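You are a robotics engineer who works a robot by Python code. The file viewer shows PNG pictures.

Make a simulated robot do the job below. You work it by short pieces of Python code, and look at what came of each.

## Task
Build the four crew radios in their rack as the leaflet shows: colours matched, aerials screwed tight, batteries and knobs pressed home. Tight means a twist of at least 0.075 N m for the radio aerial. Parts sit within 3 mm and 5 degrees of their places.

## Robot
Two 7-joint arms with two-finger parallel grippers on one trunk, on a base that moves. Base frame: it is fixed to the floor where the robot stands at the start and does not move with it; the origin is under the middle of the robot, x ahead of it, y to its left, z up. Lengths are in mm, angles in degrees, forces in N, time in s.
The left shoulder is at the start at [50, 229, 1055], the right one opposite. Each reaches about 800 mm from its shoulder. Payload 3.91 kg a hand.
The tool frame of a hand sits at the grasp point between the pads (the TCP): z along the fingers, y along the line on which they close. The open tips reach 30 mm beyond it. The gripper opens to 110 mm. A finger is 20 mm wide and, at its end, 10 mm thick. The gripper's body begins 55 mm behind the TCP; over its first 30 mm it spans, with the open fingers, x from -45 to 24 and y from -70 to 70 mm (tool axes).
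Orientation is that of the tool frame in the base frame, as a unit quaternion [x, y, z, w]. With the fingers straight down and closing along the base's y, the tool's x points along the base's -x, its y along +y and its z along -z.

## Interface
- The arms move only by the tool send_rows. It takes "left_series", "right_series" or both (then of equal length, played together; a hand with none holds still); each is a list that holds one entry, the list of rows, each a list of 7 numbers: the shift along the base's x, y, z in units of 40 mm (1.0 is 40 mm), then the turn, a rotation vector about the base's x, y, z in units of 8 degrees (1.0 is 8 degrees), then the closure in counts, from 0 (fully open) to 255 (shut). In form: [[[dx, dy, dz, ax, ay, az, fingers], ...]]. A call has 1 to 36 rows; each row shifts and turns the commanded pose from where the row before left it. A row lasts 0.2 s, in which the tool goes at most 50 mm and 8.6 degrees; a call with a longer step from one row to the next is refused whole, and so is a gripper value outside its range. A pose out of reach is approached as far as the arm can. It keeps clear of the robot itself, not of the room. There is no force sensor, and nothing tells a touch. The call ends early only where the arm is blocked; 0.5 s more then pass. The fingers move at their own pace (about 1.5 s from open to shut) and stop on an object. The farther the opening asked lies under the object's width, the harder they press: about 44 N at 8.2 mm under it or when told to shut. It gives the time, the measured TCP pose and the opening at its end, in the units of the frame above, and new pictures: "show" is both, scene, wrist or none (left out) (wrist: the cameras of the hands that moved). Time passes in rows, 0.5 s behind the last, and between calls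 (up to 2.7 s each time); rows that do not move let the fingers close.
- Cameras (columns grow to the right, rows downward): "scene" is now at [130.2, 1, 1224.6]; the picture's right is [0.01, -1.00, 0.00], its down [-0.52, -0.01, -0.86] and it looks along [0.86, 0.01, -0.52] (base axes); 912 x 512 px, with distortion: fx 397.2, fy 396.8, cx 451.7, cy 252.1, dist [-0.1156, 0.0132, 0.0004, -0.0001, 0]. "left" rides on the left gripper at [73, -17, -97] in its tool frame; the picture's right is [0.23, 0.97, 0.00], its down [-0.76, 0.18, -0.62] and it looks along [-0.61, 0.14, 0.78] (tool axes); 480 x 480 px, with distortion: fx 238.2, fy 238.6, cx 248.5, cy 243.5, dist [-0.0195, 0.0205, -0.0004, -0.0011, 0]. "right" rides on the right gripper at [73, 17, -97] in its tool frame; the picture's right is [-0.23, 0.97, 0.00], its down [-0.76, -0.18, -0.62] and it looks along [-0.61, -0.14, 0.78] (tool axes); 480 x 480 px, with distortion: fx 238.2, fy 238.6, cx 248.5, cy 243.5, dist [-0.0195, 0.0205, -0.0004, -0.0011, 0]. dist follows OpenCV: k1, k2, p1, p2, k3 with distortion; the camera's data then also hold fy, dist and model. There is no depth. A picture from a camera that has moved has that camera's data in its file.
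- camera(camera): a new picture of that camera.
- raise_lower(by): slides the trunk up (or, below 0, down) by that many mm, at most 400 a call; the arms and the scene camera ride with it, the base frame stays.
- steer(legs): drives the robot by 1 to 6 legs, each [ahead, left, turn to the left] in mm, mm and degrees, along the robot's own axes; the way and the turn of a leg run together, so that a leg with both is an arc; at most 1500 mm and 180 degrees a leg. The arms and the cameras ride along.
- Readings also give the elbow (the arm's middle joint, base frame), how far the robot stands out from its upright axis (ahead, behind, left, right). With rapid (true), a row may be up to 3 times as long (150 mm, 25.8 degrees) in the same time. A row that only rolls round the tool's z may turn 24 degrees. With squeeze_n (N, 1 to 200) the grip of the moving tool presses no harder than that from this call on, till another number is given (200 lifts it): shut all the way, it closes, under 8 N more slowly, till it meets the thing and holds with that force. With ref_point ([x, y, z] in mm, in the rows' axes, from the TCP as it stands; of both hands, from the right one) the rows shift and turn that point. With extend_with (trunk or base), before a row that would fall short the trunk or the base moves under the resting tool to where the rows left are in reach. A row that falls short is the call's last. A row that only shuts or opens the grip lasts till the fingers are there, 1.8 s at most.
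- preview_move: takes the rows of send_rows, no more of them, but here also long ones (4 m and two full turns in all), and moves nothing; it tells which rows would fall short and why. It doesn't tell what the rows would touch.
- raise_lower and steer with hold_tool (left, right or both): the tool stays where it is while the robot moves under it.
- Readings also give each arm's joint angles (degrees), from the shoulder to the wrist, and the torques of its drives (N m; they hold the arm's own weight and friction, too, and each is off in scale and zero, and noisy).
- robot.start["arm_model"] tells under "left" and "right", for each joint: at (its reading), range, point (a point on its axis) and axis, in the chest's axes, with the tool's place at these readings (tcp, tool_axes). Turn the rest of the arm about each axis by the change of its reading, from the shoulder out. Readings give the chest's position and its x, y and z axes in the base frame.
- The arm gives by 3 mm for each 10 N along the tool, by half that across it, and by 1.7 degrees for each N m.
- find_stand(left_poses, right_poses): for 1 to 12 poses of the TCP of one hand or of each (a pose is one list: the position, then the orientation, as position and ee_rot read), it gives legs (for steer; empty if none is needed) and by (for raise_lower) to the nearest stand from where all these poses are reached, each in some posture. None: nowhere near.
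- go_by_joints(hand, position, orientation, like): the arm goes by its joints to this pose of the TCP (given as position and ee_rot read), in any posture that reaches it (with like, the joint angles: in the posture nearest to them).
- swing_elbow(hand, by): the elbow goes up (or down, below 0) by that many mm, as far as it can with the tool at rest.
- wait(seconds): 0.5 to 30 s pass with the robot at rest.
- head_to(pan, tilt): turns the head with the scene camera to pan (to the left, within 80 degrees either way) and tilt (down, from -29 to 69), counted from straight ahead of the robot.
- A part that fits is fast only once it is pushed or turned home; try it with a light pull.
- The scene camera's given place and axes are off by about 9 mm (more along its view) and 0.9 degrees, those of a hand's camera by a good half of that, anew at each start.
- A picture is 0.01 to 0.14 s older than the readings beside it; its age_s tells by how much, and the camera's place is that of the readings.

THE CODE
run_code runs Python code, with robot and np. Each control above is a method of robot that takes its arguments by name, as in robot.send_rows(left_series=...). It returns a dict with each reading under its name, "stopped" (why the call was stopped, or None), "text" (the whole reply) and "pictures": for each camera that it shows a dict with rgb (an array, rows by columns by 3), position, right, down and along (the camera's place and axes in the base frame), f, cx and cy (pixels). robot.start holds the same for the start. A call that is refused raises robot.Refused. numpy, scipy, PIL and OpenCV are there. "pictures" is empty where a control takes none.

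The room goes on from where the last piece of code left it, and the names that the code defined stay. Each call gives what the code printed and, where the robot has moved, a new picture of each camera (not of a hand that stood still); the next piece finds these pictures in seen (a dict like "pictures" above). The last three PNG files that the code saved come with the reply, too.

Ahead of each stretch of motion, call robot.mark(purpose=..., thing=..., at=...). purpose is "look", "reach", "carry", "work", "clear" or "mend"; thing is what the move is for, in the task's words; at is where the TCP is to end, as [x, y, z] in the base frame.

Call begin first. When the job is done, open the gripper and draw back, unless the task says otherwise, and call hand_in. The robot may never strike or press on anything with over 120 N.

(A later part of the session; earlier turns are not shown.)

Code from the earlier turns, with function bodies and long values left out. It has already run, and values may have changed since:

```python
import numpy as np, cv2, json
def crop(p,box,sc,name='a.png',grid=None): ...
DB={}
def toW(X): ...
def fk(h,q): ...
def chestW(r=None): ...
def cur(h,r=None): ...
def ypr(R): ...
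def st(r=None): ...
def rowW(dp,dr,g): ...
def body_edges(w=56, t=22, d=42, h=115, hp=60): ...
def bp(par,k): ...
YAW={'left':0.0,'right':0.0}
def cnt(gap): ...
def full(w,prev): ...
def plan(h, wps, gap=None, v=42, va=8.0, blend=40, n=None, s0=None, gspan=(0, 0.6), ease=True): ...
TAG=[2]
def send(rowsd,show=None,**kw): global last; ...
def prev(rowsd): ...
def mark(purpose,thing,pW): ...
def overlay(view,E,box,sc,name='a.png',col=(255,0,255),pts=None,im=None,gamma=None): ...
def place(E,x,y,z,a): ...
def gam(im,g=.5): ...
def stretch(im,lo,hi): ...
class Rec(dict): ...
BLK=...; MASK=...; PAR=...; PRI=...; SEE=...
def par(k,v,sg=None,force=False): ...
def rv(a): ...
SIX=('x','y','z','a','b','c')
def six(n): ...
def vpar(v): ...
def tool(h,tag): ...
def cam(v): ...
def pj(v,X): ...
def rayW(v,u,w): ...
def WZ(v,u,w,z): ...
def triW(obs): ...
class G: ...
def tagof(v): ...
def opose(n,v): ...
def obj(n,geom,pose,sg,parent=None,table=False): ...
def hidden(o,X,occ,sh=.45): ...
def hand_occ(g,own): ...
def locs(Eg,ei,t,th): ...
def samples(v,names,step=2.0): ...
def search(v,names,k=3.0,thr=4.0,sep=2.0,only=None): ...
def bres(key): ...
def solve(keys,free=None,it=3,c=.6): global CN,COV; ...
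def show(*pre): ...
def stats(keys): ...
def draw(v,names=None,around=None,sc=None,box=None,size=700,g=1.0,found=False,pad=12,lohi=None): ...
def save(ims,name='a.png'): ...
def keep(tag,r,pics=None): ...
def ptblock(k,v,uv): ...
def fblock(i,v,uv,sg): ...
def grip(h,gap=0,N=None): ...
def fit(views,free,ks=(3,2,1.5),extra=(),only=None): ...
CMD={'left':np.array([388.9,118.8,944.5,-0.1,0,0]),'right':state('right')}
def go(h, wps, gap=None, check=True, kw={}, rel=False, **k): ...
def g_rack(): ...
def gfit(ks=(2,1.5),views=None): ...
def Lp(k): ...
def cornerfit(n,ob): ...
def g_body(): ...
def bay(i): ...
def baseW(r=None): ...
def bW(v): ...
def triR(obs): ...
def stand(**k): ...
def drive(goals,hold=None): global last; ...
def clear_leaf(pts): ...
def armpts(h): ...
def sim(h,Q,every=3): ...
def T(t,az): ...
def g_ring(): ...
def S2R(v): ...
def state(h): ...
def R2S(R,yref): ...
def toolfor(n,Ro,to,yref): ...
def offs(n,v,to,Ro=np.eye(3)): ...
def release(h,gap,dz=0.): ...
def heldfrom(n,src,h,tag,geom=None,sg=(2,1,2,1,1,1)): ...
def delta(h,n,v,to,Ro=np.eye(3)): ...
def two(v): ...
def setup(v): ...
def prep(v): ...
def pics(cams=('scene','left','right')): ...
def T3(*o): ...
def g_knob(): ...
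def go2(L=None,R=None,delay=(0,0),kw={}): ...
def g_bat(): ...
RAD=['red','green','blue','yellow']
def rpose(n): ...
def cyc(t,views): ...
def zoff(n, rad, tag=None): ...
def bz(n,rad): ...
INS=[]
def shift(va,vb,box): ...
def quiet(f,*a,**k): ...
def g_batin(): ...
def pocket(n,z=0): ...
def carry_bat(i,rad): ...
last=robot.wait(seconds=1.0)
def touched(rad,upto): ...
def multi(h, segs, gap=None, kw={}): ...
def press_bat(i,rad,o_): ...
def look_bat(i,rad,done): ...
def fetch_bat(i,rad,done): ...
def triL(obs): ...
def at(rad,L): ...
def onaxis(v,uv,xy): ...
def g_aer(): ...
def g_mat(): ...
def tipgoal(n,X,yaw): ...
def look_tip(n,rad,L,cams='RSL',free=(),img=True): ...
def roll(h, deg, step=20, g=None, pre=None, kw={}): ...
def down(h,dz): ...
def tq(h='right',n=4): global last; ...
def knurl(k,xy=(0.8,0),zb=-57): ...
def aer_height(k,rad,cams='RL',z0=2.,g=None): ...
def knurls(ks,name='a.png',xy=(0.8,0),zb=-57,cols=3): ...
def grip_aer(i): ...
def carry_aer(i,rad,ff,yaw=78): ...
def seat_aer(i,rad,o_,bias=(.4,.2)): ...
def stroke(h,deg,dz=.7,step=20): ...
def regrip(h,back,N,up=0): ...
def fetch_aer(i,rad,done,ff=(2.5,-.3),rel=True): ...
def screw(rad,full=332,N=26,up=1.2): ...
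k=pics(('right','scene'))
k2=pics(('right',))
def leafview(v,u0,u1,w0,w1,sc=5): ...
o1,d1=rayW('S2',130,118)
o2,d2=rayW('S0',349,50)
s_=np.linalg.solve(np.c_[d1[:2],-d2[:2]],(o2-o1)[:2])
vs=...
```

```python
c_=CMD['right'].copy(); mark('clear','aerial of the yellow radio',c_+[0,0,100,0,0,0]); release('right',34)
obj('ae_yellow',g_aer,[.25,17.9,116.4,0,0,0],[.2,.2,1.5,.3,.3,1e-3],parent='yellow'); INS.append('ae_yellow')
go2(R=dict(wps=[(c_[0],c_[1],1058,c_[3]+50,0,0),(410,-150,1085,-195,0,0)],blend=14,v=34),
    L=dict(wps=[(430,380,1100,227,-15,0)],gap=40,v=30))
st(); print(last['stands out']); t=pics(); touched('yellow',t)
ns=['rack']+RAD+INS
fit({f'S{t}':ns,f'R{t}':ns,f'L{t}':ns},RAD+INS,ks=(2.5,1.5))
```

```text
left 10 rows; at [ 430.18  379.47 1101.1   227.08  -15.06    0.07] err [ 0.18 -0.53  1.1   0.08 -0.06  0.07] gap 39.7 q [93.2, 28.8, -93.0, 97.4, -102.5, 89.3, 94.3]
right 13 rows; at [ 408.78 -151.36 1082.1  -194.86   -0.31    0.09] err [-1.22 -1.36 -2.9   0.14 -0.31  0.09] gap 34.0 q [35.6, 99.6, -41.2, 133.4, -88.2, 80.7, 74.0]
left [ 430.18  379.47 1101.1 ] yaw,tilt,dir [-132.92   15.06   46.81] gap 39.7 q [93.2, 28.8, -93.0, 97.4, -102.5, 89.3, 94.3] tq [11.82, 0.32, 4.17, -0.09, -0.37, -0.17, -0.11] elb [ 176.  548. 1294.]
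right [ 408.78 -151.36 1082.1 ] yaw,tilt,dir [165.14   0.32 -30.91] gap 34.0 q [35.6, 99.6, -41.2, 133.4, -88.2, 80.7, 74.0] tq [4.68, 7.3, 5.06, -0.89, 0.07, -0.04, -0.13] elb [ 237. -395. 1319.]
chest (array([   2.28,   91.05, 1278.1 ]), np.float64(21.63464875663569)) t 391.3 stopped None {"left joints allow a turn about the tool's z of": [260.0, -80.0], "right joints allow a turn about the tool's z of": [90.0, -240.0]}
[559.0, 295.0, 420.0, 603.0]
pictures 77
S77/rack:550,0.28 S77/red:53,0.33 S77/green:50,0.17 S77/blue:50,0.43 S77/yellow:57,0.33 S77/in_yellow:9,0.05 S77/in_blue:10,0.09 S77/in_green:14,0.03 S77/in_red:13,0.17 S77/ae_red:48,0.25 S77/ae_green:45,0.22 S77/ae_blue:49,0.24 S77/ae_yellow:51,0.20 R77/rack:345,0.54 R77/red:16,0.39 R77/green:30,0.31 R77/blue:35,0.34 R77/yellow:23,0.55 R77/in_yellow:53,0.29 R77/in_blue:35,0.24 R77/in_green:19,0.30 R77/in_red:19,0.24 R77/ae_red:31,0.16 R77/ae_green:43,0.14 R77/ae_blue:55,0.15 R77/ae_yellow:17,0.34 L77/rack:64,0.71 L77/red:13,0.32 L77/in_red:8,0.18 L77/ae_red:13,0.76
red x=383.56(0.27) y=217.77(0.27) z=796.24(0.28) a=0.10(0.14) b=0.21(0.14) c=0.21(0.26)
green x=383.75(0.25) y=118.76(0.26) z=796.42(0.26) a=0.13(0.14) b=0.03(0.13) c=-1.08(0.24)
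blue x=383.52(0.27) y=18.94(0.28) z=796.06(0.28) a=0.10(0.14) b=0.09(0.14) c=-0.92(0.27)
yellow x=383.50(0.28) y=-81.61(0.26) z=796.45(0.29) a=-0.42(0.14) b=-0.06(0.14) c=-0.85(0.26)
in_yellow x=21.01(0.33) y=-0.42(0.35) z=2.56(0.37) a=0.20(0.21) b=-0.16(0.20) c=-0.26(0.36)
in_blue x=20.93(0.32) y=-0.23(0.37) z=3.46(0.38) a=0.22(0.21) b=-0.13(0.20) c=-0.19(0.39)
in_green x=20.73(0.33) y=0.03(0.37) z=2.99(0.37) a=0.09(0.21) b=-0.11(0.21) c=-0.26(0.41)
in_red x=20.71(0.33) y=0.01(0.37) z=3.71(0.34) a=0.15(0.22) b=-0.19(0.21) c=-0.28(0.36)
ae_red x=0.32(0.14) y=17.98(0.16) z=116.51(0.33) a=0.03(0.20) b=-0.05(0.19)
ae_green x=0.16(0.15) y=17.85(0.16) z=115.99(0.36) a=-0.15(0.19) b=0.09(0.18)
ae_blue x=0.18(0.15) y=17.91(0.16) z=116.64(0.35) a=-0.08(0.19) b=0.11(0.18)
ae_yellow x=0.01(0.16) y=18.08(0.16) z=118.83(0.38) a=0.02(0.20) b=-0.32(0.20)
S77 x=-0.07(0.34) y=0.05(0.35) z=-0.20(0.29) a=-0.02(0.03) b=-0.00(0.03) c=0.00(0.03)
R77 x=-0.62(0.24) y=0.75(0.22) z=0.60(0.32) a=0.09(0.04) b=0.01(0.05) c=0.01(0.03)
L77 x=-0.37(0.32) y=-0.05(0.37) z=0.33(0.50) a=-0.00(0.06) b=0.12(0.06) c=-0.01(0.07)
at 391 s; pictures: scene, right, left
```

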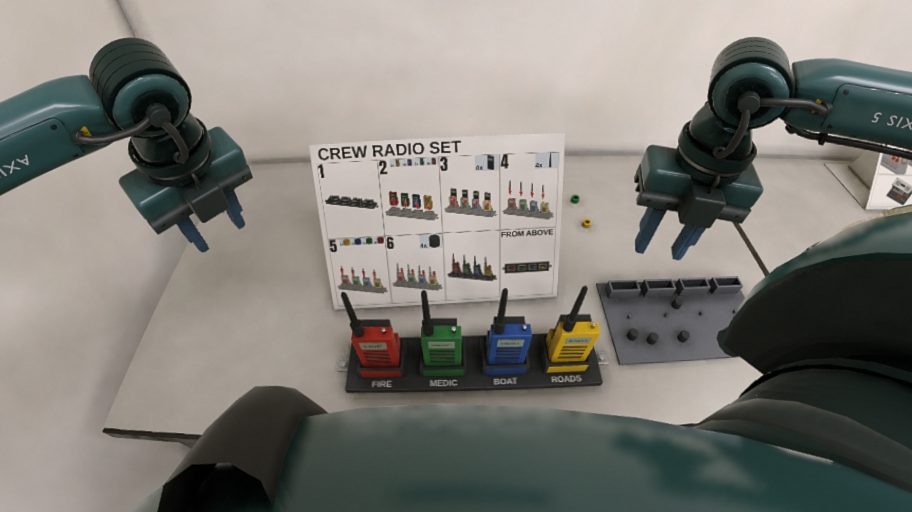

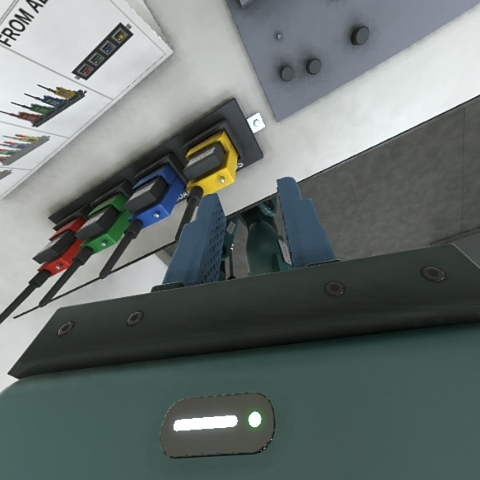

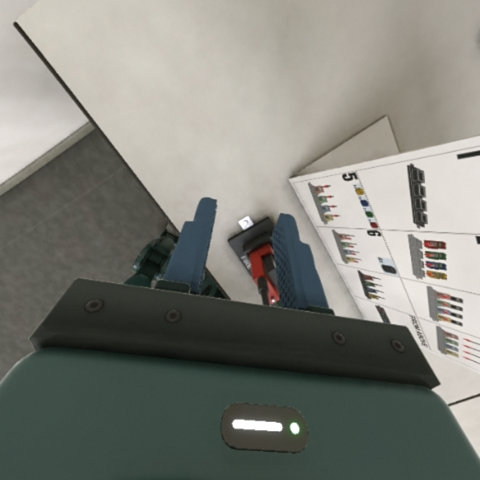

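```python
save([draw('R77',box=(170,130,250,250),size=400,g=.7),gam(crop(DB['R77'],(90,160,230,290),5,None),.7)],'a.png')
save([draw('S77',box=(480,280,610,350),size=700,g=.7),gam(crop(DB['S77'],(480,280,610,350),5.38,None),.7)],'b.png')
for rad in RAD: print(rad,aer_height(77,rad,'R',0)[:2],aer_height(77,rad,'S',0)[:2])
```

```text
red (np.float64(0.07), np.float64(0.41)) (np.float64(0.81), np.float64(0.73))
green (np.float64(0.43), np.float64(0.41)) (np.float64(-0.48), np.float64(0.83))
blue (np.float64(0.1), np.float64(0.48)) (np.float64(0.09), np.float64(0.8))
yellow (np.float64(0.1), np.float64(0.64)) (np.float64(0.75), np.float64(0.68))
at 391 s; pictures: a.png, b.png
```

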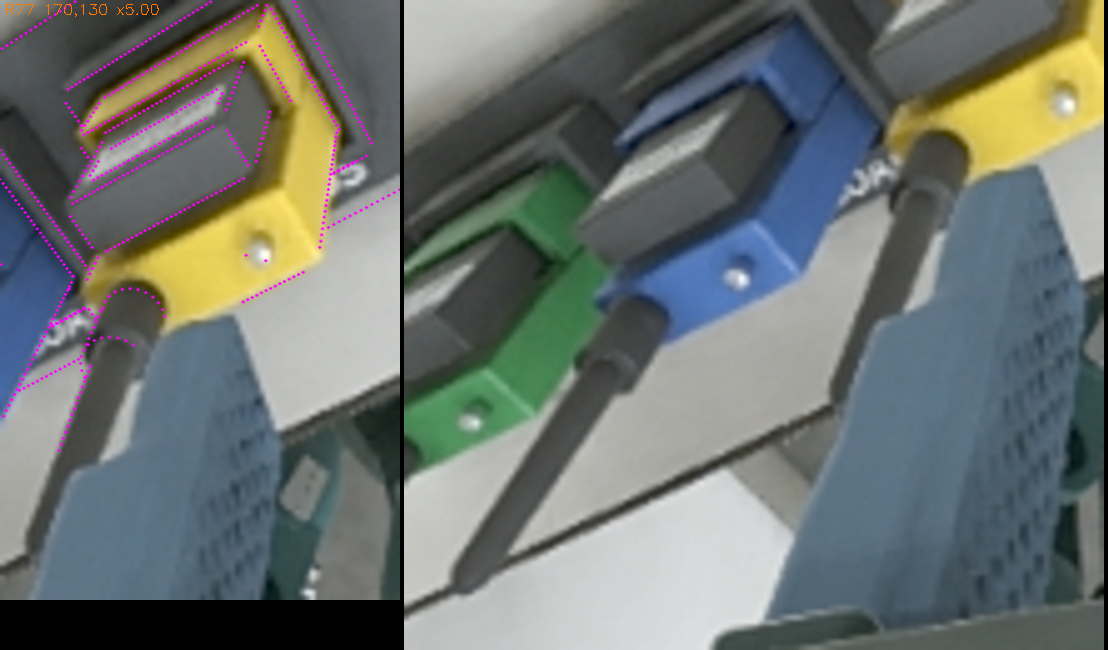

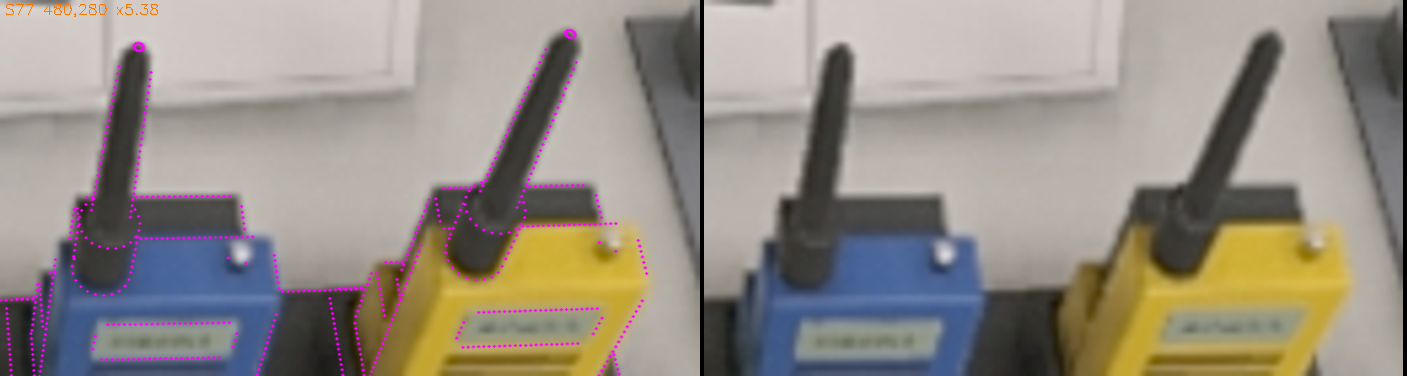

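```python
for rad in RAD:
    for k_,v_ in zip(SIX,[.2,17.9,116.5,0,0,0]): PAR[f'ae_{rad}.{k_}']=v_; PRI[f'ae_{rad}.{k_}']=(v_,1e-3)
    for k_,v_ in zip(SIX,[20.75,0,3.6,0.1,-.1,0]): PAR[f'in_{rad}.{k_}']=v_; PRI[f'in_{rad}.{k_}']=(v_,.25)
quiet(fit,{'S77':ns,'R77':ns},RAD,ks=(2.5,1.5))
mark('reach','blue ring',[848,358,815])
drive([(1,190,-22),(1,330,-50)])
```

```text
legs [[ -0.7 102.8 -43.6]
 [-83.1 114.4 -28. ]] base [  6.92 337.68 -51.37]
left [ 407.4    14.82 1101.  ] yaw,tilt,dir [154.08  15.05 -25.86] gap 39.7 q [93.2, 28.8, -93.0, 97.4, -102.5, 89.3, 94.3] tq [11.84, 0.95, 3.73, -0.33, -0.41, -0.17, -0.14] elb [ 494.  307. 1294.]
right [-105.54 -120.97 1082.4 ] yaw,tilt,dir [ 92.06   0.26 -85.89] gap 34.0 q [35.6, 99.6, -41.2, 133.5, -88.3, 80.7, 74.1] tq [4.06, 6.94, 5.16, -0.93, -0.05, 0.07, -0.07] elb [-389.  -27. 1319.]
chest (array([   3.51,  339.42, 1278.9 ]), np.float64(-51.365351243364316)) t 395.5 stopped None {}
at 396 s; pictures: scene, right, left
```

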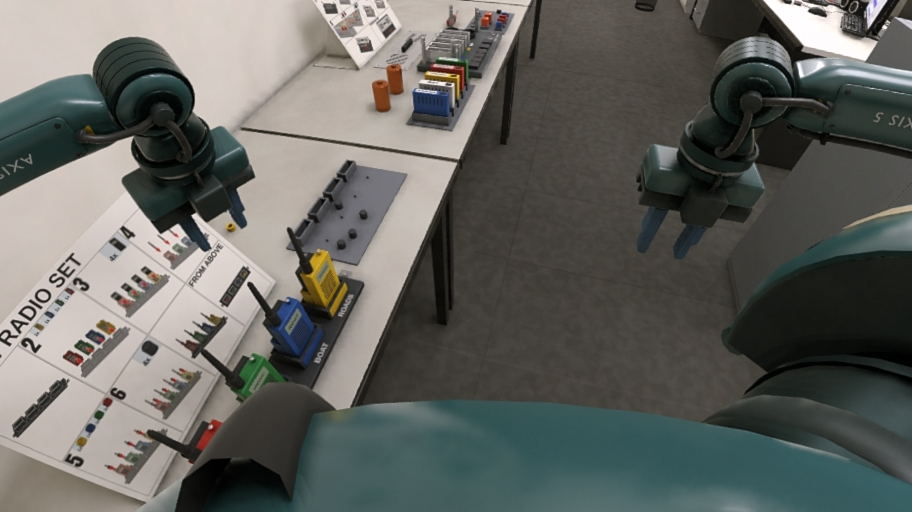

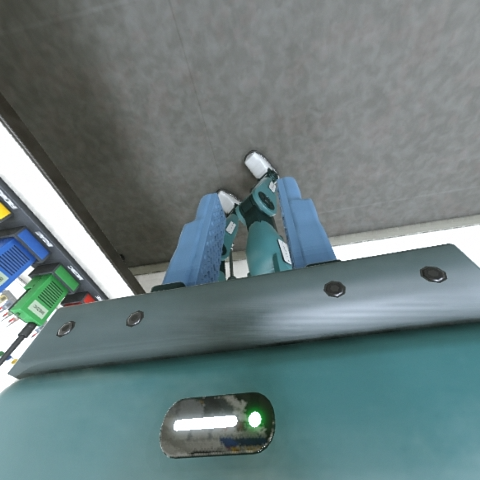

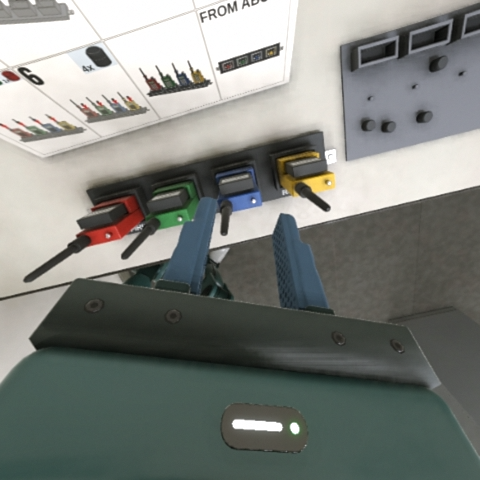

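```python
keep(78,last,{k:seen[k] for k in('scene','left','right')}); TAG[0]=78; prep('L78'); prep('R78')
def ringgrasp(n,yaw,tilt,clear=1.8,fw=3):
    p_=six(n)[:2]; a_=np.radians(yaw+180); u_=np.array([np.cos(a_),np.sin(a_)]); s_,c_=np.sin(np.radians(tilt)),np.cos(np.radians(tilt))
    return np.r_[p_+u_*(fw*c_*min(1,tilt/15)-30*s_),PAR['ZT']+clear+10*s_+30*c_,yaw,-tilt,0],u_
RGB_,u_=ringgrasp('ringB',157,24); print(RGB_)
def lift(by,hold=None):
    global last
    z0=last['chest position'][2]; last=robot.raise_lower(by=by,**({'hold_tool':hold} if hold else {}))
    for h in CMD:
        if hold not in(h,'both'): CMD[h][2]+=by
    print('trunk',last['chest position'][2]-z0,{h:state(h)-CMD[h] for h in CMD},last['stopped'])
wp=[(620,200,1135,155,-20,0),(800,355,1120,157,-24,0),tuple(RGB_+np.r_[-12*u_,170+45,0,0,0])]
rows,Q=plan('left',wp,s0=CMD['left'],blend=[80,50],v=38); sim('left',Q,3)
if go('left',wp,blend=[80,50],v=38,gap=36):
    print(toW(last['left_elbow']),clear_leaf(armpts('left')))
    pts=armpts('left')-[0,0,170]; print(clear_leaf(pts))
    if clear_leaf(pts).min()>55: lift(-170); st(); t=pics(('left','scene'))
```

```text
[849.19 356.88 815.7  157.   -24.     0.  ]
[ 416.   22. 1102.  154.  -15.   -0.] [  93.   31.  -93.   98. -103.   89.   93.] 0.0 elb [ 497.  317. 1294.] [293. 293.]
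[ 489.   86. 1114.  154.  -17.   -0.] [  95.   47.  -93.  105. -104.   88.   84.] 0.0 elb [ 521.  399. 1297.] [293. 291.]
[ 569.  155. 1127.  155.  -19.   -0.] [  96.   62.  -93.  106. -104.   85.   71.] 0.0 elb [ 521.  482. 1296.] [322. 289.]
[ 649.  225. 1132.  155.  -21.   -0.] [  97.   73.  -93.  100. -104.   81.   54.] 0.0 elb [ 508.  542. 1291.] [356. 272.]
[ 730.  294. 1126.  156.  -22.    0.] [  96.   80.  -93.   88. -103.   75.   38.] 0.0 elb [ 496.  573. 1286.] [378. 255.]
[ 808.  354. 1096.  157.  -24.    0.] [ 92.  79. -94.  69. -97.  65.  20.] 0.0 elb [ 498.  568. 1280.] [370. 245.]
[ 838.  362. 1031.  157.  -24.    0.] [ 82.  72. -95.  54. -90.  55.  12.] 0.0 elb [ 510.  536. 1262.] [333. 203.]
[ 838.  362. 1031.  157.  -24.    0.] [ 82.  72. -95.  54. -90.  55.  12.] 0.0 elb [ 510.  536. 1262.] [333. 203.]
left 19 rows; at [ 837.82  362.09 1031.9   156.89  -23.75    0.1 ] err [-0.33  0.52  1.2  -0.11  0.25  0.1 ] gap 36.1 q [85.4, 72.6, -98.8, 55.2, -88.5, 55.0, 12.4] tq [7.9, 2.49, 3.28, -0.34, -0.32, -0.64, -0.13]
[ 510.93  536.95 1262.7 ] [336. 205.]
[259. 114.]
trunk -169.79999999999995 {'left': array([-0.55,  0.32,  3.5 ,  0.05,  0.25,  0.13]), 'right': array([-0.87,  1.37,  0.7 ,  0.  ,  0.  ,  0.  ])} None
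left [837.6  361.88 864.2 ] yaw,tilt,dir [157.05  23.75 -23.26] gap 36.1 q [84.9, 72.7, -98.2, 55.4, -88.9, 55.1, 12.5] tq [7.89, 1.14, 2.82, -0.7, -0.13, -0.66, -0.16] elb [ 509.  539. 1094.]
right [-106.41 -119.6   913.1 ] yaw,tilt,dir [ 92.06   0.26 -85.89] gap 34.0 q [34.2, 100.0, -39.7, 133.5, -87.8, 80.6, 74.0] tq [4.13, 6.97, 5.17, -0.84, -0.12, -0.05, -0.05] elb [-389.  -25. 1148.]
chest (array([   5.77,  339.34, 1106.9 ]), np.float64(-51.365351243364316)) t 402.3 stopped None {}
pictures 79
at 402 s; pictures: scene, right, left
```

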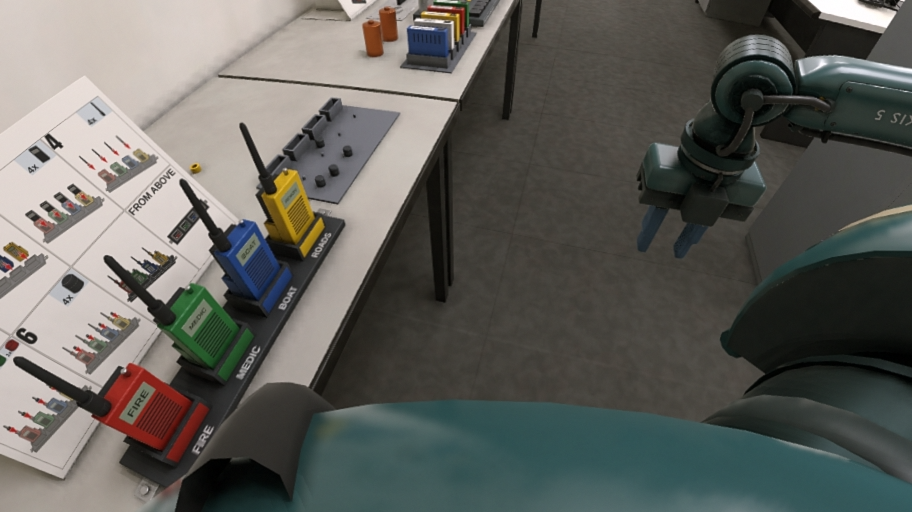

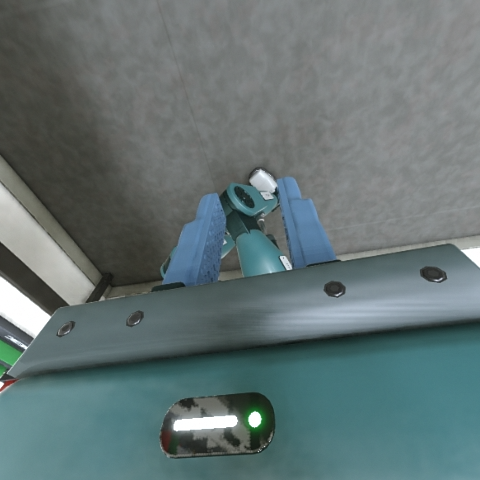

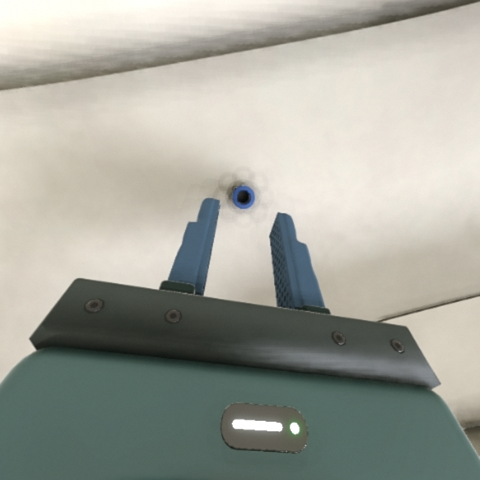

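```python
fit({'L79':['ringB']},[],ks=(3,2,1.2)); corr=tool('left',79)[1]-state('left')[:3]; print('true-reading',corr,'true-cmd',tool('left',79)[1]-CMD['left'][:3])
go('left',[RGB_+[0,0,8,0,0,0],RGB_+[0,0,-.5,0,0,0]],v=11,blend=3,gap=31); print(state('left')-RGB_,clear_leaf(armpts('left')))
t=pics(('left',)); fit({f'L{t}':['ringB']},[],ks=(3,2,1.2)); print(tool('left',t)[1]-RGB_[:3])
save([draw(f'L{t}',box=(195,165,300,270),size=500)])
```

```text
L79/ringB:69,0.37
L79 x=-0.27(0.16) y=-0.34(0.15) z=0.10(0.53) a=-0.01(0.07) b=0.00(0.07) c=-0.00(0.07)
true-reading [-0.27 -0.3  -0.39] true-cmd [-0.82  0.01  3.11]
left 7 rows; at [847.74 358.49 817.7  156.92 -24.13  -0.41] err [-1.45  1.61  2.5  -0.08 -0.13 -0.41] gap 32.1 q [77.6, 67.3, -97.8, 46.8, -84.1, 48.9, 8.5] tq [8.38, 3.53, 2.93, -0.85, -0.23, -0.66, -0.13]
[-1.45  1.61  2.   -0.08 -0.13 -0.41] [232. 113.]
pictures 80
L80/ringB:76,0.65
L80 x=0.17(0.16) y=-0.47(0.14) z=-0.11(0.52) a=-0.00(0.07) b=0.00(0.07) c=-0.00(0.07)
[-1.54  0.86  1.93]
at 404 s; pictures: scene, left, a.png
```

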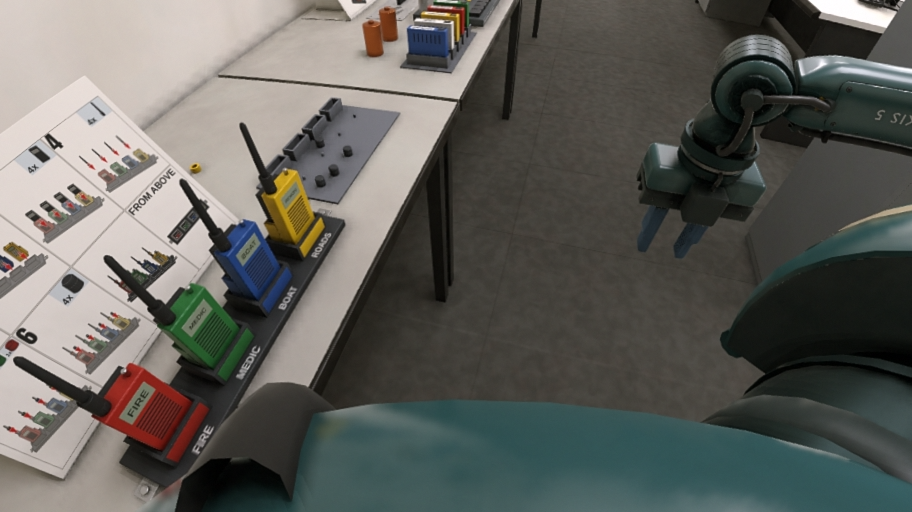

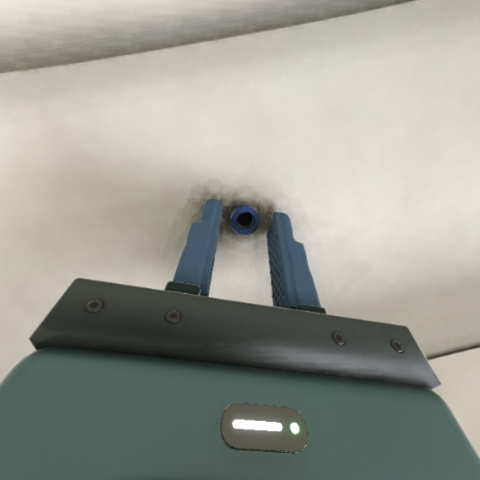

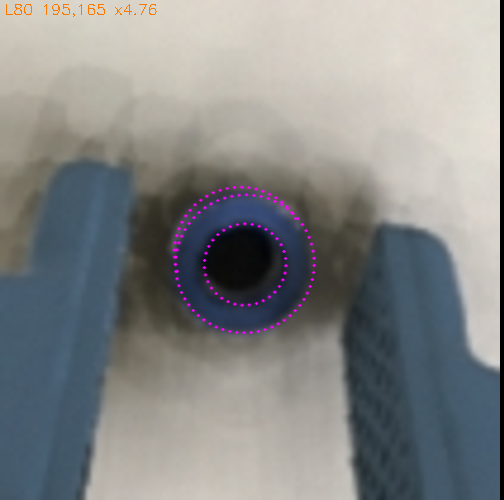

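```python
send({'left':[rowW([2,-1,-2.3],[0,0,0],cnt(27)),[0,0,0,0,0,0,cnt(27)],[0,0,0,0,0,0,255]]},squeeze_n=16); CMD['left'][:3]+=[2,-1,-2.3]
print(last['left_finger_gap'],state('left')-RGB_)
t=pics(('left',)); fit({f'L{t}':['ringB']},['ringB'],ks=(3,2,1.2))
heldfrom('ringBH','ringB','left',t,sg=(1,.5,1,1,1.5,1e-3)); print(six('ringBH'))
save([draw(f'L{t}',box=(195,165,300,270),size=400)])
```

```text
18.5 [ 1.21  0.82 -0.4  -0.01 -0.27 -0.36]
pictures 81
L81/ringB:67,0.26
ringB x=858.24(0.57) y=354.08(0.57)
L81 x=0.00(0.55) y=0.00(0.55) z=0.20(0.53) a=-0.00(0.07) b=-0.00(0.07) c=0.00(0.07)
[   5.5    -0.03  -33.68    0.33  -24.17 -156.98]
at 406 s; pictures: scene, left, a.png
```

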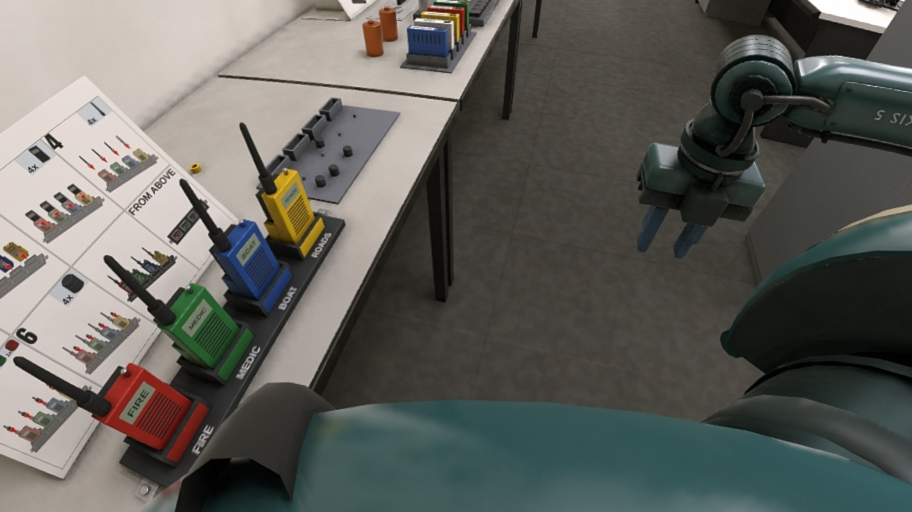

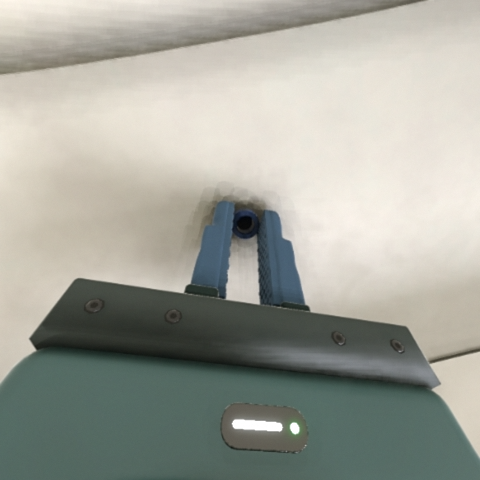

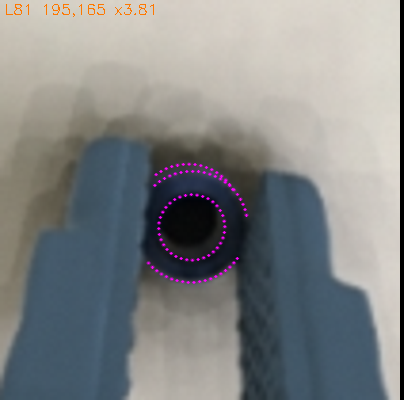

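```python
TIP=np.array([.2,17.9,116.5+103]); SHO=np.array([.2,17.9,116.5+25.3])
def ringgoal(n,X,yaw,h):
    d=six(n); tl=np.array([d[4],-d[3]]); v_=np.r_[0,0,0,yaw,tl]; return np.r_[np.array(X)-S2R(v_).as_matrix()@np.diag([-1.,1,-1])@d[:3],yaw,tl]
tg=ringgoal('ringBH',at('blue',TIP)+[0,0,6],165,'left'); print(tg, S2R(tg).as_matrix()@np.diag([-1.,1,-1])@rv([*six('ringBH')[3:5],0])@[0,0,1])
c_=CMD['left']; tl=tuple(tg[4:])
wp=[(c_[0]-20,c_[1]+5,1000,157,*tl),(790,340,1115,157,*tl),(600,180,1115,160,*tl),(tg[0]+10,tg[1]+5,1085,165,*tl),tuple(tg)]
rows,Q=plan('left',wp,s0=c_,blend=[60,50,70,15],v=38); sim('left',Q,3); print(prev({'left':rows}))
```

```text
[ 376.43   38.47 1054.11  165.    -24.17   -0.33] [-0. -0.  1.]
[850. 356. 825. 157. -24.  -0.] [ 79.  67. -97.  47. -84.  50.   8.] 0.0 elb [ 517.  512. 1078.] [232. 111.]
[839. 359. 927. 157. -24.  -0.] [ 92.  74. -94.  57. -94.  65.  13.] 0.0 elb [ 510.  544. 1109.] [267. 126.]
[ 817.  354. 1038.  157.  -24.   -0.] [ 106.   74.  -90.   62. -100.   82.   15.] 0.0 elb [ 507.  549. 1134.] [280. 179.]
[ 758.  313. 1115.  158.  -24.   -0.] [ 114.   72.  -87.   73. -102.   95.   26.] 0.0 elb [ 506.  543. 1154.] [282. 215.]
[ 672.  241. 1115.  159.  -24.   -0.] [ 114.   69.  -87.   90. -101.  100.   48.] 0.0 elb [ 511.  525. 1160.] [269. 215.]
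[ 583.  171. 1112.  160.  -24.   -0.] [113.  59. -87. 100. -98. 103.  69.] 0.0 elb [ 517.  476. 1177.] [241. 223.]
[ 489.  109. 1099.  163.  -24.   -0.] [112.  45. -87. 104. -95. 105.  89.] 0.0 elb [ 511.  405. 1195.] [219. 219.]
[ 395.   49. 1086.  165.  -24.   -0.] [111.  28. -88. 101. -93. 106. 106.] 0.0 elb [ 481.  317. 1209.] [237. 237.]
[ 376.   38. 1054.  165.  -24.   -0.] [108.  25. -89. 103. -95. 104. 111.] 0.0 elb [ 476.  300. 1197.] [233. 233.]
['every row is in reach']
at 406 s; pictures: scene
```

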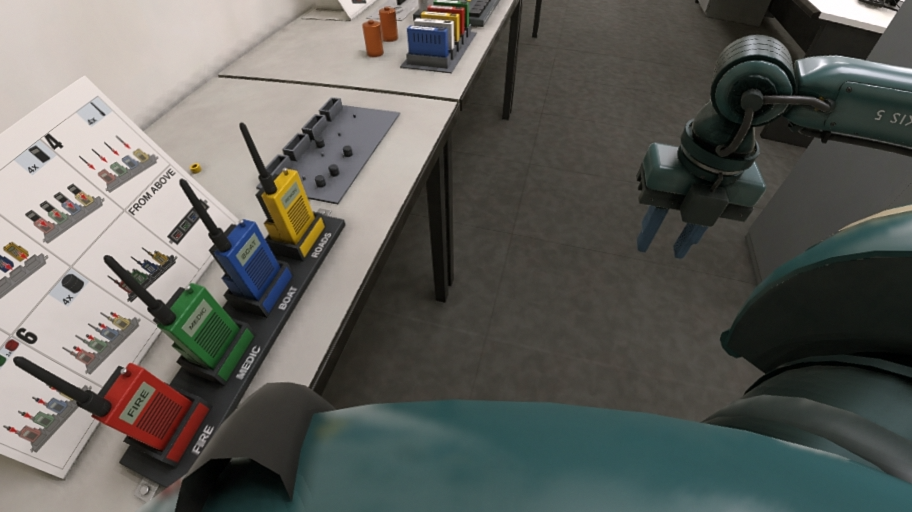

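```python
mark('carry','blue ring',tg-[0,0,83,0,0,0])
go('left',wp,blend=[60,50,70,15],v=38); print(toW(last['left_elbow']))
def look_ring(n,rad,h,done=None):
    c=h[0].upper(); t=pics((h,'scene')); ns=['rack']+RAD+INS+[n]
    quiet(fit,{c+str(t):ns,'S'+str(t):ns},[rad,n]+([done,'rg_'+done] if done else []),ks=(2.5,1.5))
    v=c+str(t); R,p_=opose(n,v); o_=p_-at(rad,TIP); print('offset',o_,'axis',R[:,2],'true-cmd',tool(h,t)[1]-CMD[h][:3],'held',six(n)[:5])
    u=pj('S'+str(t),p_)[0]; uh=pj(v,p_)[0]
    save([draw(v,box=(int(uh[0]-35),int(uh[1]-35),int(uh[0]-35)+70,int(uh[1]-35)+70),size=420,g=.6),draw('S'+str(t),box=(int(u[0]-30),int(u[1]-30),int(u[0]-30)+60,int(u[1]-30)+60),size=420,g=.6)])
    return o_
o_=look_ring('ringBH','blue','left')
```

```text
left 24 rows; at [ 375.73   40.1  1054.9   165.13  -24.49   -0.35] err [-0.71  1.63  0.79  0.13 -0.32 -0.01] gap 18.5 q [113.4, 25.1, -95.7, 103.0, -90.9, 99.4, 111.5] tq [11.03, 0.79, 3.99, -1.26, -0.55, -0.07, -0.12]
[ 468.22  304.58 1222.1 ]
pictures 82
offset [-1.29  0.24  6.42] axis [ 0.02 -0.    1.  ] true-cmd [-0.43  1.15 -0.86] held [  5.01  -0.31 -32.62   0.46 -25.61]
at 411 s; pictures: scene, left, a.png
```

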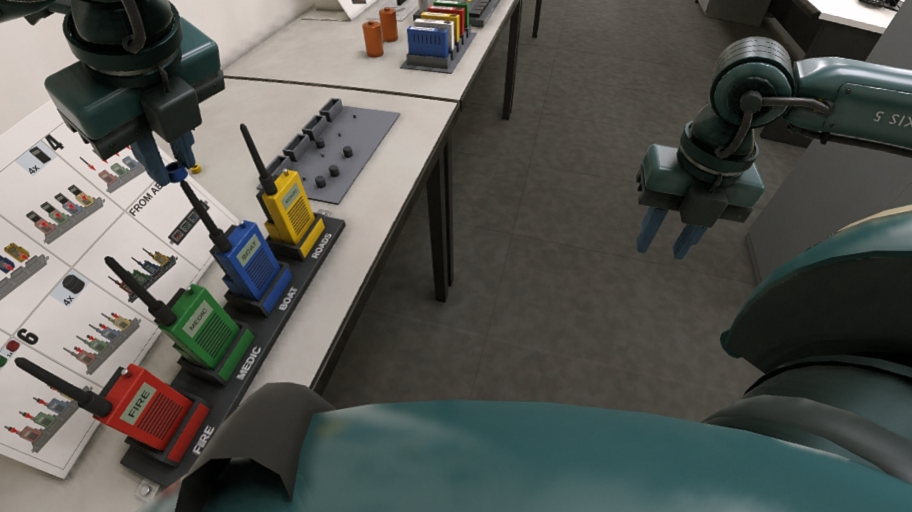

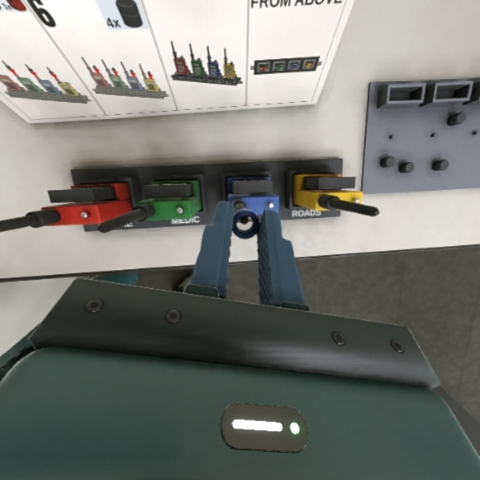

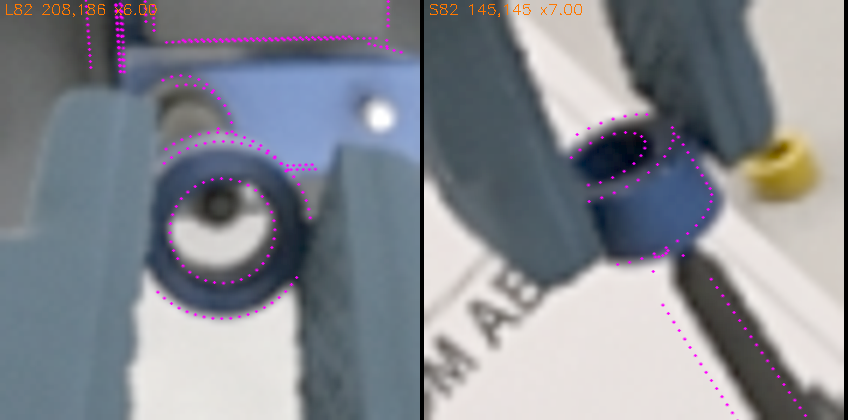

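```python
def slide_ring(n,rad,h,o_):
    cx,cy=-o_[0]*.8,-o_[1]*.8; trav=o_[2]+77.7
    mark('work',f'{rad} ring',CMD[h]-[0,0,trav,0,0,0])
    e_=multi(h,[((cx,cy,-3),3),((cx,cy,-18),5),((cx,cy,-50),11)])
    if e_[2]>5: print('held up'); return
    e_=multi(h,[((0,0,-(trav-58)),9),((0,0,-(trav-50)-2),3.5)])
    c=h[0].upper(); t=pics((h,'scene')); ns=['rack']+RAD+INS+[n]
    quiet(fit,{c+str(t):ns,'S'+str(t):ns},[rad,n],ks=(2.5,1.5)); v=c+str(t); print('ring over shoulder',opose(n,v)[1]-at(rad,SHO),'true-cmd',tool(h,t)[1]-CMD[h][:3])
    p_=at(rad,SHO); u=pj('S'+str(t),p_)[0]; uh=pj(v,p_)[0]
    save([gam(crop(DB[v],(int(uh[0]-35),int(uh[1]-35),int(uh[0]-35)+70,int(uh[1]-35)+70),6,None),.6),gam(crop(DB['S'+str(t)],(int(u[0]-30),int(u[1]-30),int(u[0]-30)+60,int(u[1]-30)+60),7,None),.6)])
slide_ring('ringBH','blue','left',o_)
```

```text
left 9 rows; at [ 376.18   41.08 1005.7   164.97] err [-1.28  2.8   1.59 -0.03 -0.33 -0.05] gap 18.5 tq [10.57, 1.15, 3.39, -1.19, -0.55, -0.06, -0.16]
left 6 rows; at [375.78  39.6  973.1  165.13] err [-1.68  1.33  5.12  0.13 -0.47  0.03] gap 18.5 tq [8.41, -0.25, 2.38, -0.28, -0.21, -0.34, -0.14]
pictures 83
ring over shoulder [-1.05  0.06  1.4 ] true-cmd [-0.79  0.73  3.78]
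at 415 s; pictures: scene, left, a.png
```

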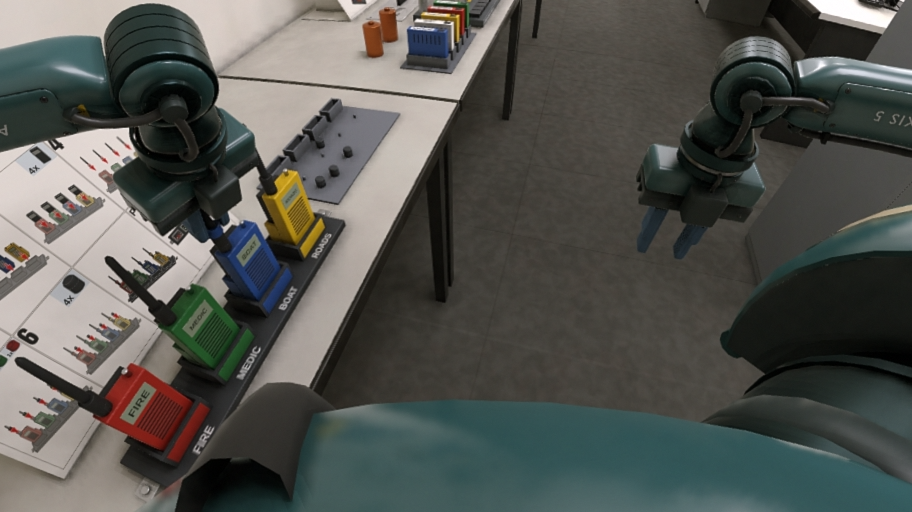

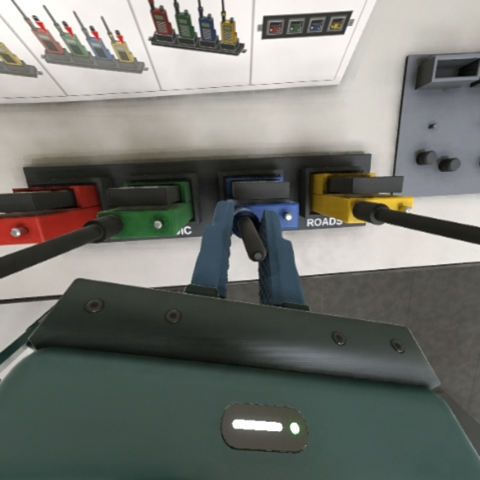

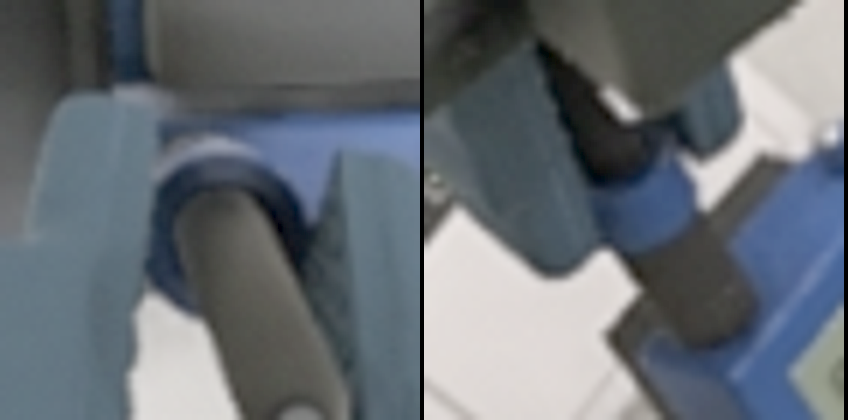

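```python
def ring_on(rad):
    obj('rg_'+rad,g_ring,[.2,17.9,116.5+25.3,0,0,0],[.4,.4,2,.5,.5,1e-3],parent=rad); INS.append('rg_'+rad)
c_=CMD['left'].copy(); mark('clear','blue ring',[447,203,1100])
send({'left':[rowW([0,0,3],[0,0,0],cnt(32)),[0,0,0,0,0,0,cnt(32)]]}); CMD['left'][2]+=3; ring_on('blue')
print(CMD['right'])
ok=go2(L=dict(wps=[(c_[0]-6,c_[1],1095,165,-22,0),(447,203,1100,150,-10,0)],blend=25,v=32),R=dict(wps=[(-77,-279,960,CMD['right'][3]+6,-5,0)],v=25))
t=pics(); st()
if ok:
    mark('reach','yellow ring',[708,-200,815]); drive([(2,190,-15),(1,20,25)])
```

```text
[-105.54 -120.97  912.4  -267.94   -0.26   -0.01]
left 12 rows; at [ 447.43  205.82 1101.9   150.1   -10.03   -0.14] err [ 0.43  2.82  1.9   0.1  -0.03 -0.14] gap 32.2 q [117.1, 60.6, -85.4, 117.8, -74.5, 106.7, 80.3]
right 9 rows; at [ -77.5  -277.17  960.9  -262.4    -5.23   -0.14] err [-0.5   1.83  0.9  -0.46 -0.23 -0.14] gap 34.0 q [48.4, 72.0, -32.0, 100.0, -103.2, 105.9, 50.0]
pictures 84
left [ 447.43  205.82 1101.9 ] yaw,tilt,dir [150.1   10.03 -29.12] gap 32.2 q [117.1, 60.6, -85.4, 117.8, -74.5, 106.7, 80.3] tq [7.61, -3.86, 2.99, -1.82, -0.23, -0.31, -0.16] elb [ 509.  488. 1191.]
right [ -77.5  -277.17  960.9 ] yaw,tilt,dir [ 97.6    5.23 -80.87] gap 34.0 q [48.4, 72.0, -32.0, 100.0, -103.2, 105.9, 50.0] tq [9.22, 6.35, 6.23, 0.79, -0.12, -0.02, -0.07] elb [-314.  -97. 1052.]
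chest (array([   5.28,  339.29, 1109.5 ]), np.float64(-51.365351243364316)) t 418.2 stopped None {"left joints allow a turn about the tool's z of": [250.0, -90.0], "right joints allow a turn about the tool's z of": [120.0, -220.0]}
legs [[  78.1 -128.6   36.4]
 [ -16.1 -172.8   40. ]] base [-2.02 27.66 25.53]
left [ 227.17  424.29 1103.1 ] yaw,tilt,dir [-133.06   10.1    46.94] gap 32.2 q [117.1, 60.5, -85.4, 117.8, -74.6, 106.5, 80.3] tq [7.47, -3.6, 2.97, -1.77, -0.24, -0.17, -0.18] elb [ -31.  555. 1189.]
right [ 576.74 -196.74  961.1 ] yaw,tilt,dir [174.93   5.15  -1.87] gap 34.0 q [48.5, 72.1, -32.0, 100.0, -103.1, 106.0, 49.5] tq [8.59, 6.85, 6.44, 0.75, -0.05, -0.1, -0.04] elb [ 346. -382. 1054.]
chest (array([  -2.77,   24.36, 1110.9 ]), np.float64(25.53464875663569)) t 422.3 stopped None {}
at 422 s; pictures: scene, right, left
```

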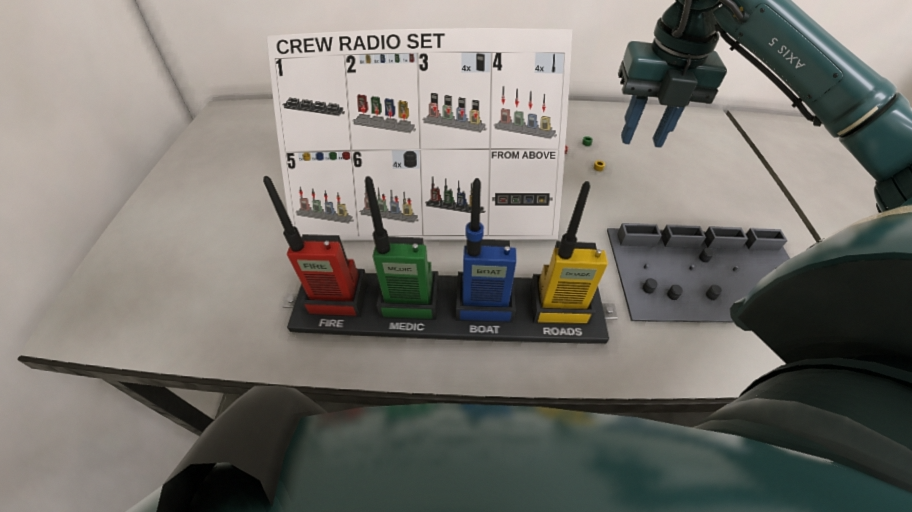

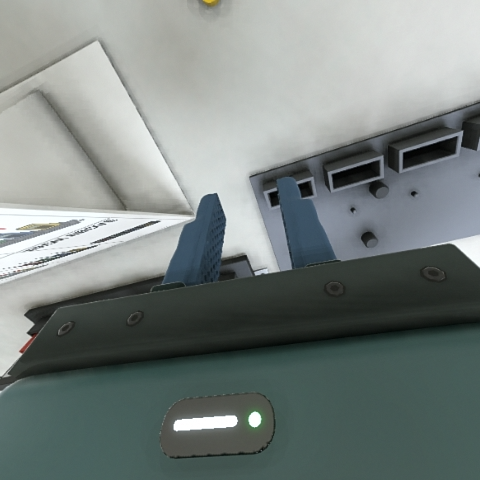

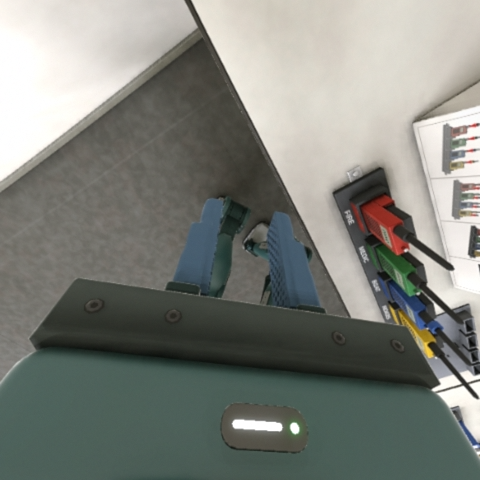

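```python
keep(85,last,{k:seen[k] for k in('scene','left','right')}); TAG[0]=85; prep('L85'); prep('R85'); touched('blue',84)
ns=['rack']+RAD+INS; KN=[f'knob{i}' for i in range(4)]
for v in('S84','L84','S85','L85'): SEE[v]=list(ns)
SEE['S85']+=['mat','ringY','ringG']+KN; SEE['S84']+=['mat']+KN; SEE['R85']=['rack','mat']+KN; MASK['S85']=[(725,200,912,512)]
quiet(gfit,(3,2,1.5),['S84','L84','S85','L85','R85']); show('calS','calR',*RAD,'rg_blue','rg','ringY','ringG','kn',*KN); stats([k for k in BLK if k[0] in('S85',)])
def fetch_ring(n,yaw,tilt,pre,ff=(2,0,0)):
    G_,u_=ringgrasp(n,yaw,tilt); T_=G_+np.r_[ff,0,0,0]; mark('reach',dict(ringY='yellow',ringR='red',ringG='green')[n]+' ring',G_)
    rows1,Q1=plan('right',pre+[tuple(T_+np.r_[-u_*tilt*.8,75,0,0,0]),tuple(T_+np.r_[-u_*tilt*.2,24,0,0,0])],s0=CMD['right'],blend=[30]*(len(pre))+[35],v=36,gap=36,gspan=(0,.3))
    rows2,Q2=plan('right',[T_+[0,0,2,0,0,0]],s0=Q1[-1],v=7,ease=False)
    for j,r_ in enumerate(rows2): r_[6]=cnt(36-4*(j+1)/len(rows2))
    tx=prev({'right':rows1+rows2})[0]; assert 'every row' in tx,tx
    send({'right':rows1+rows2}); CMD['right']=Q2[-1].copy(); YAW['right']=yaw
    t=pics(('right',)); quiet(fit,{f'R{t}':[n]},[],ks=(3,2,1.2)); e_=tool('right',t)[1]-G_[:3]; print('off grasp by',e_,'reading',state('right')-G_,'elbow',toW(last['right_elbow']),last['right_joint angles'])
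    return e_
def grip_ring(n,e_):
    d=-np.array(e_)*np.array([.8,.8,1]); d[np.abs(e_)<.9]=0
    send({'right':[rowW(d,[0,0,0],cnt(27)),[0,0,0,0,0,0,cnt(27)],[0,0,0,0,0,0,255]]},squeeze_n=16); CMD['right'][:3]+=d
    t=pics(('right',)); quiet(fit,{f'R{t}':[n]},[n],ks=(3,2,1.2)); heldfrom(n+'H',n,'right',t,sg=(1,.5,1,1,1.5,1e-3)); print('gap',last['right_finger_gap'],six(n+'H'))
e_=fetch_ring('ringY',-184,8,[])
if np.abs(e_).max()<5: grip_ring('ringY',e_)
```

```text
calS x=-1.50(0.18) y=3.89(0.23) z=-0.28(0.36) a=-0.34(0.02) b=0.13(0.02) c=1.15(0.02) f=-0.03(0.05)
calR x=0.36(0.11) y=5.61(0.15) z=0.52(0.20) a=-0.10(0.02) b=-0.37(0.02) c=0.11(0.02) f=-0.03(0.05)
red x=383.53(0.12) y=217.73(0.10) z=795.95(0.17) a=-0.09(0.03) b=0.27(0.04) c=-0.00(0.09)
green x=383.77(0.11) y=118.35(0.09) z=795.96(0.17) a=-0.09(0.03) b=0.02(0.04) c=-1.21(0.09)
blue x=383.46(0.17) y=18.12(0.13) z=795.83(0.18) a=-0.20(0.05) b=0.18(0.07) c=-1.28(0.16)
yellow x=383.65(0.12) y=-81.54(0.12) z=795.87(0.17) a=-0.02(0.04) b=0.02(0.04) c=-1.58(0.09)
rg_blue x=0.68(0.14) y=17.85(0.11) z=142.54(0.19) a=0.12(0.43) b=0.02(0.45)
rg ro=9.39(0.03) ri=5.61(0.04) h=10.96(0.13)
ringY x=708.42(0.23) y=-200.45(0.19)
ringG x=787.83(0.22) y=-192.75(0.21)
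kn r=8.32(0.02) h=15.23(0.09)
knob0 x=430.23(0.11) y=-217.63(0.10)
knob1 x=420.06(0.11) y=-251.80(0.11)
knob2 x=421.14(0.12) y=-311.64(0.13)
knob3 x=490.61(0.13) y=-325.73(0.14)
S85/rack:509,0.39 S85/red:95,0.20 S85/green:80,0.17 S85/blue:86,0.18 S85/yellow:94,0.23 S85/in_yellow:10,0.30 S85/in_blue:14,0.23 S85/in_green:15,0.19 S85/in_red:26,0.15 S85/ae_red:76,0.16 S85/ae_green:77,0.28 S85/ae_blue:62,0.51 S85/ae_yellow:75,0.12 S85/rg_blue:43,0.18 S85/mat:111,0.42 S85/ringY:13,0.60 S85/ringG:11,0.46 S85/knob0:33,0.25 S85/knob1:32,0.20 S85/knob2:32,0.20 S85/knob3:23,0.31
pictures 86
off grasp by [0.5  1.3  1.42] reading [ 1.84  0.74 -0.5   0.12  0.05  0.18] elbow [ 397.75 -295.46  999.6 ] [53.5, 51.2, -42.1, 58.4, -121.4, 85.6, 26.6]
pictures 87
gap 17.9 [   5.3    -1.59  -33.17   -0.05   -7.9  -176.01]
at 427 s; pictures: scene, right
```

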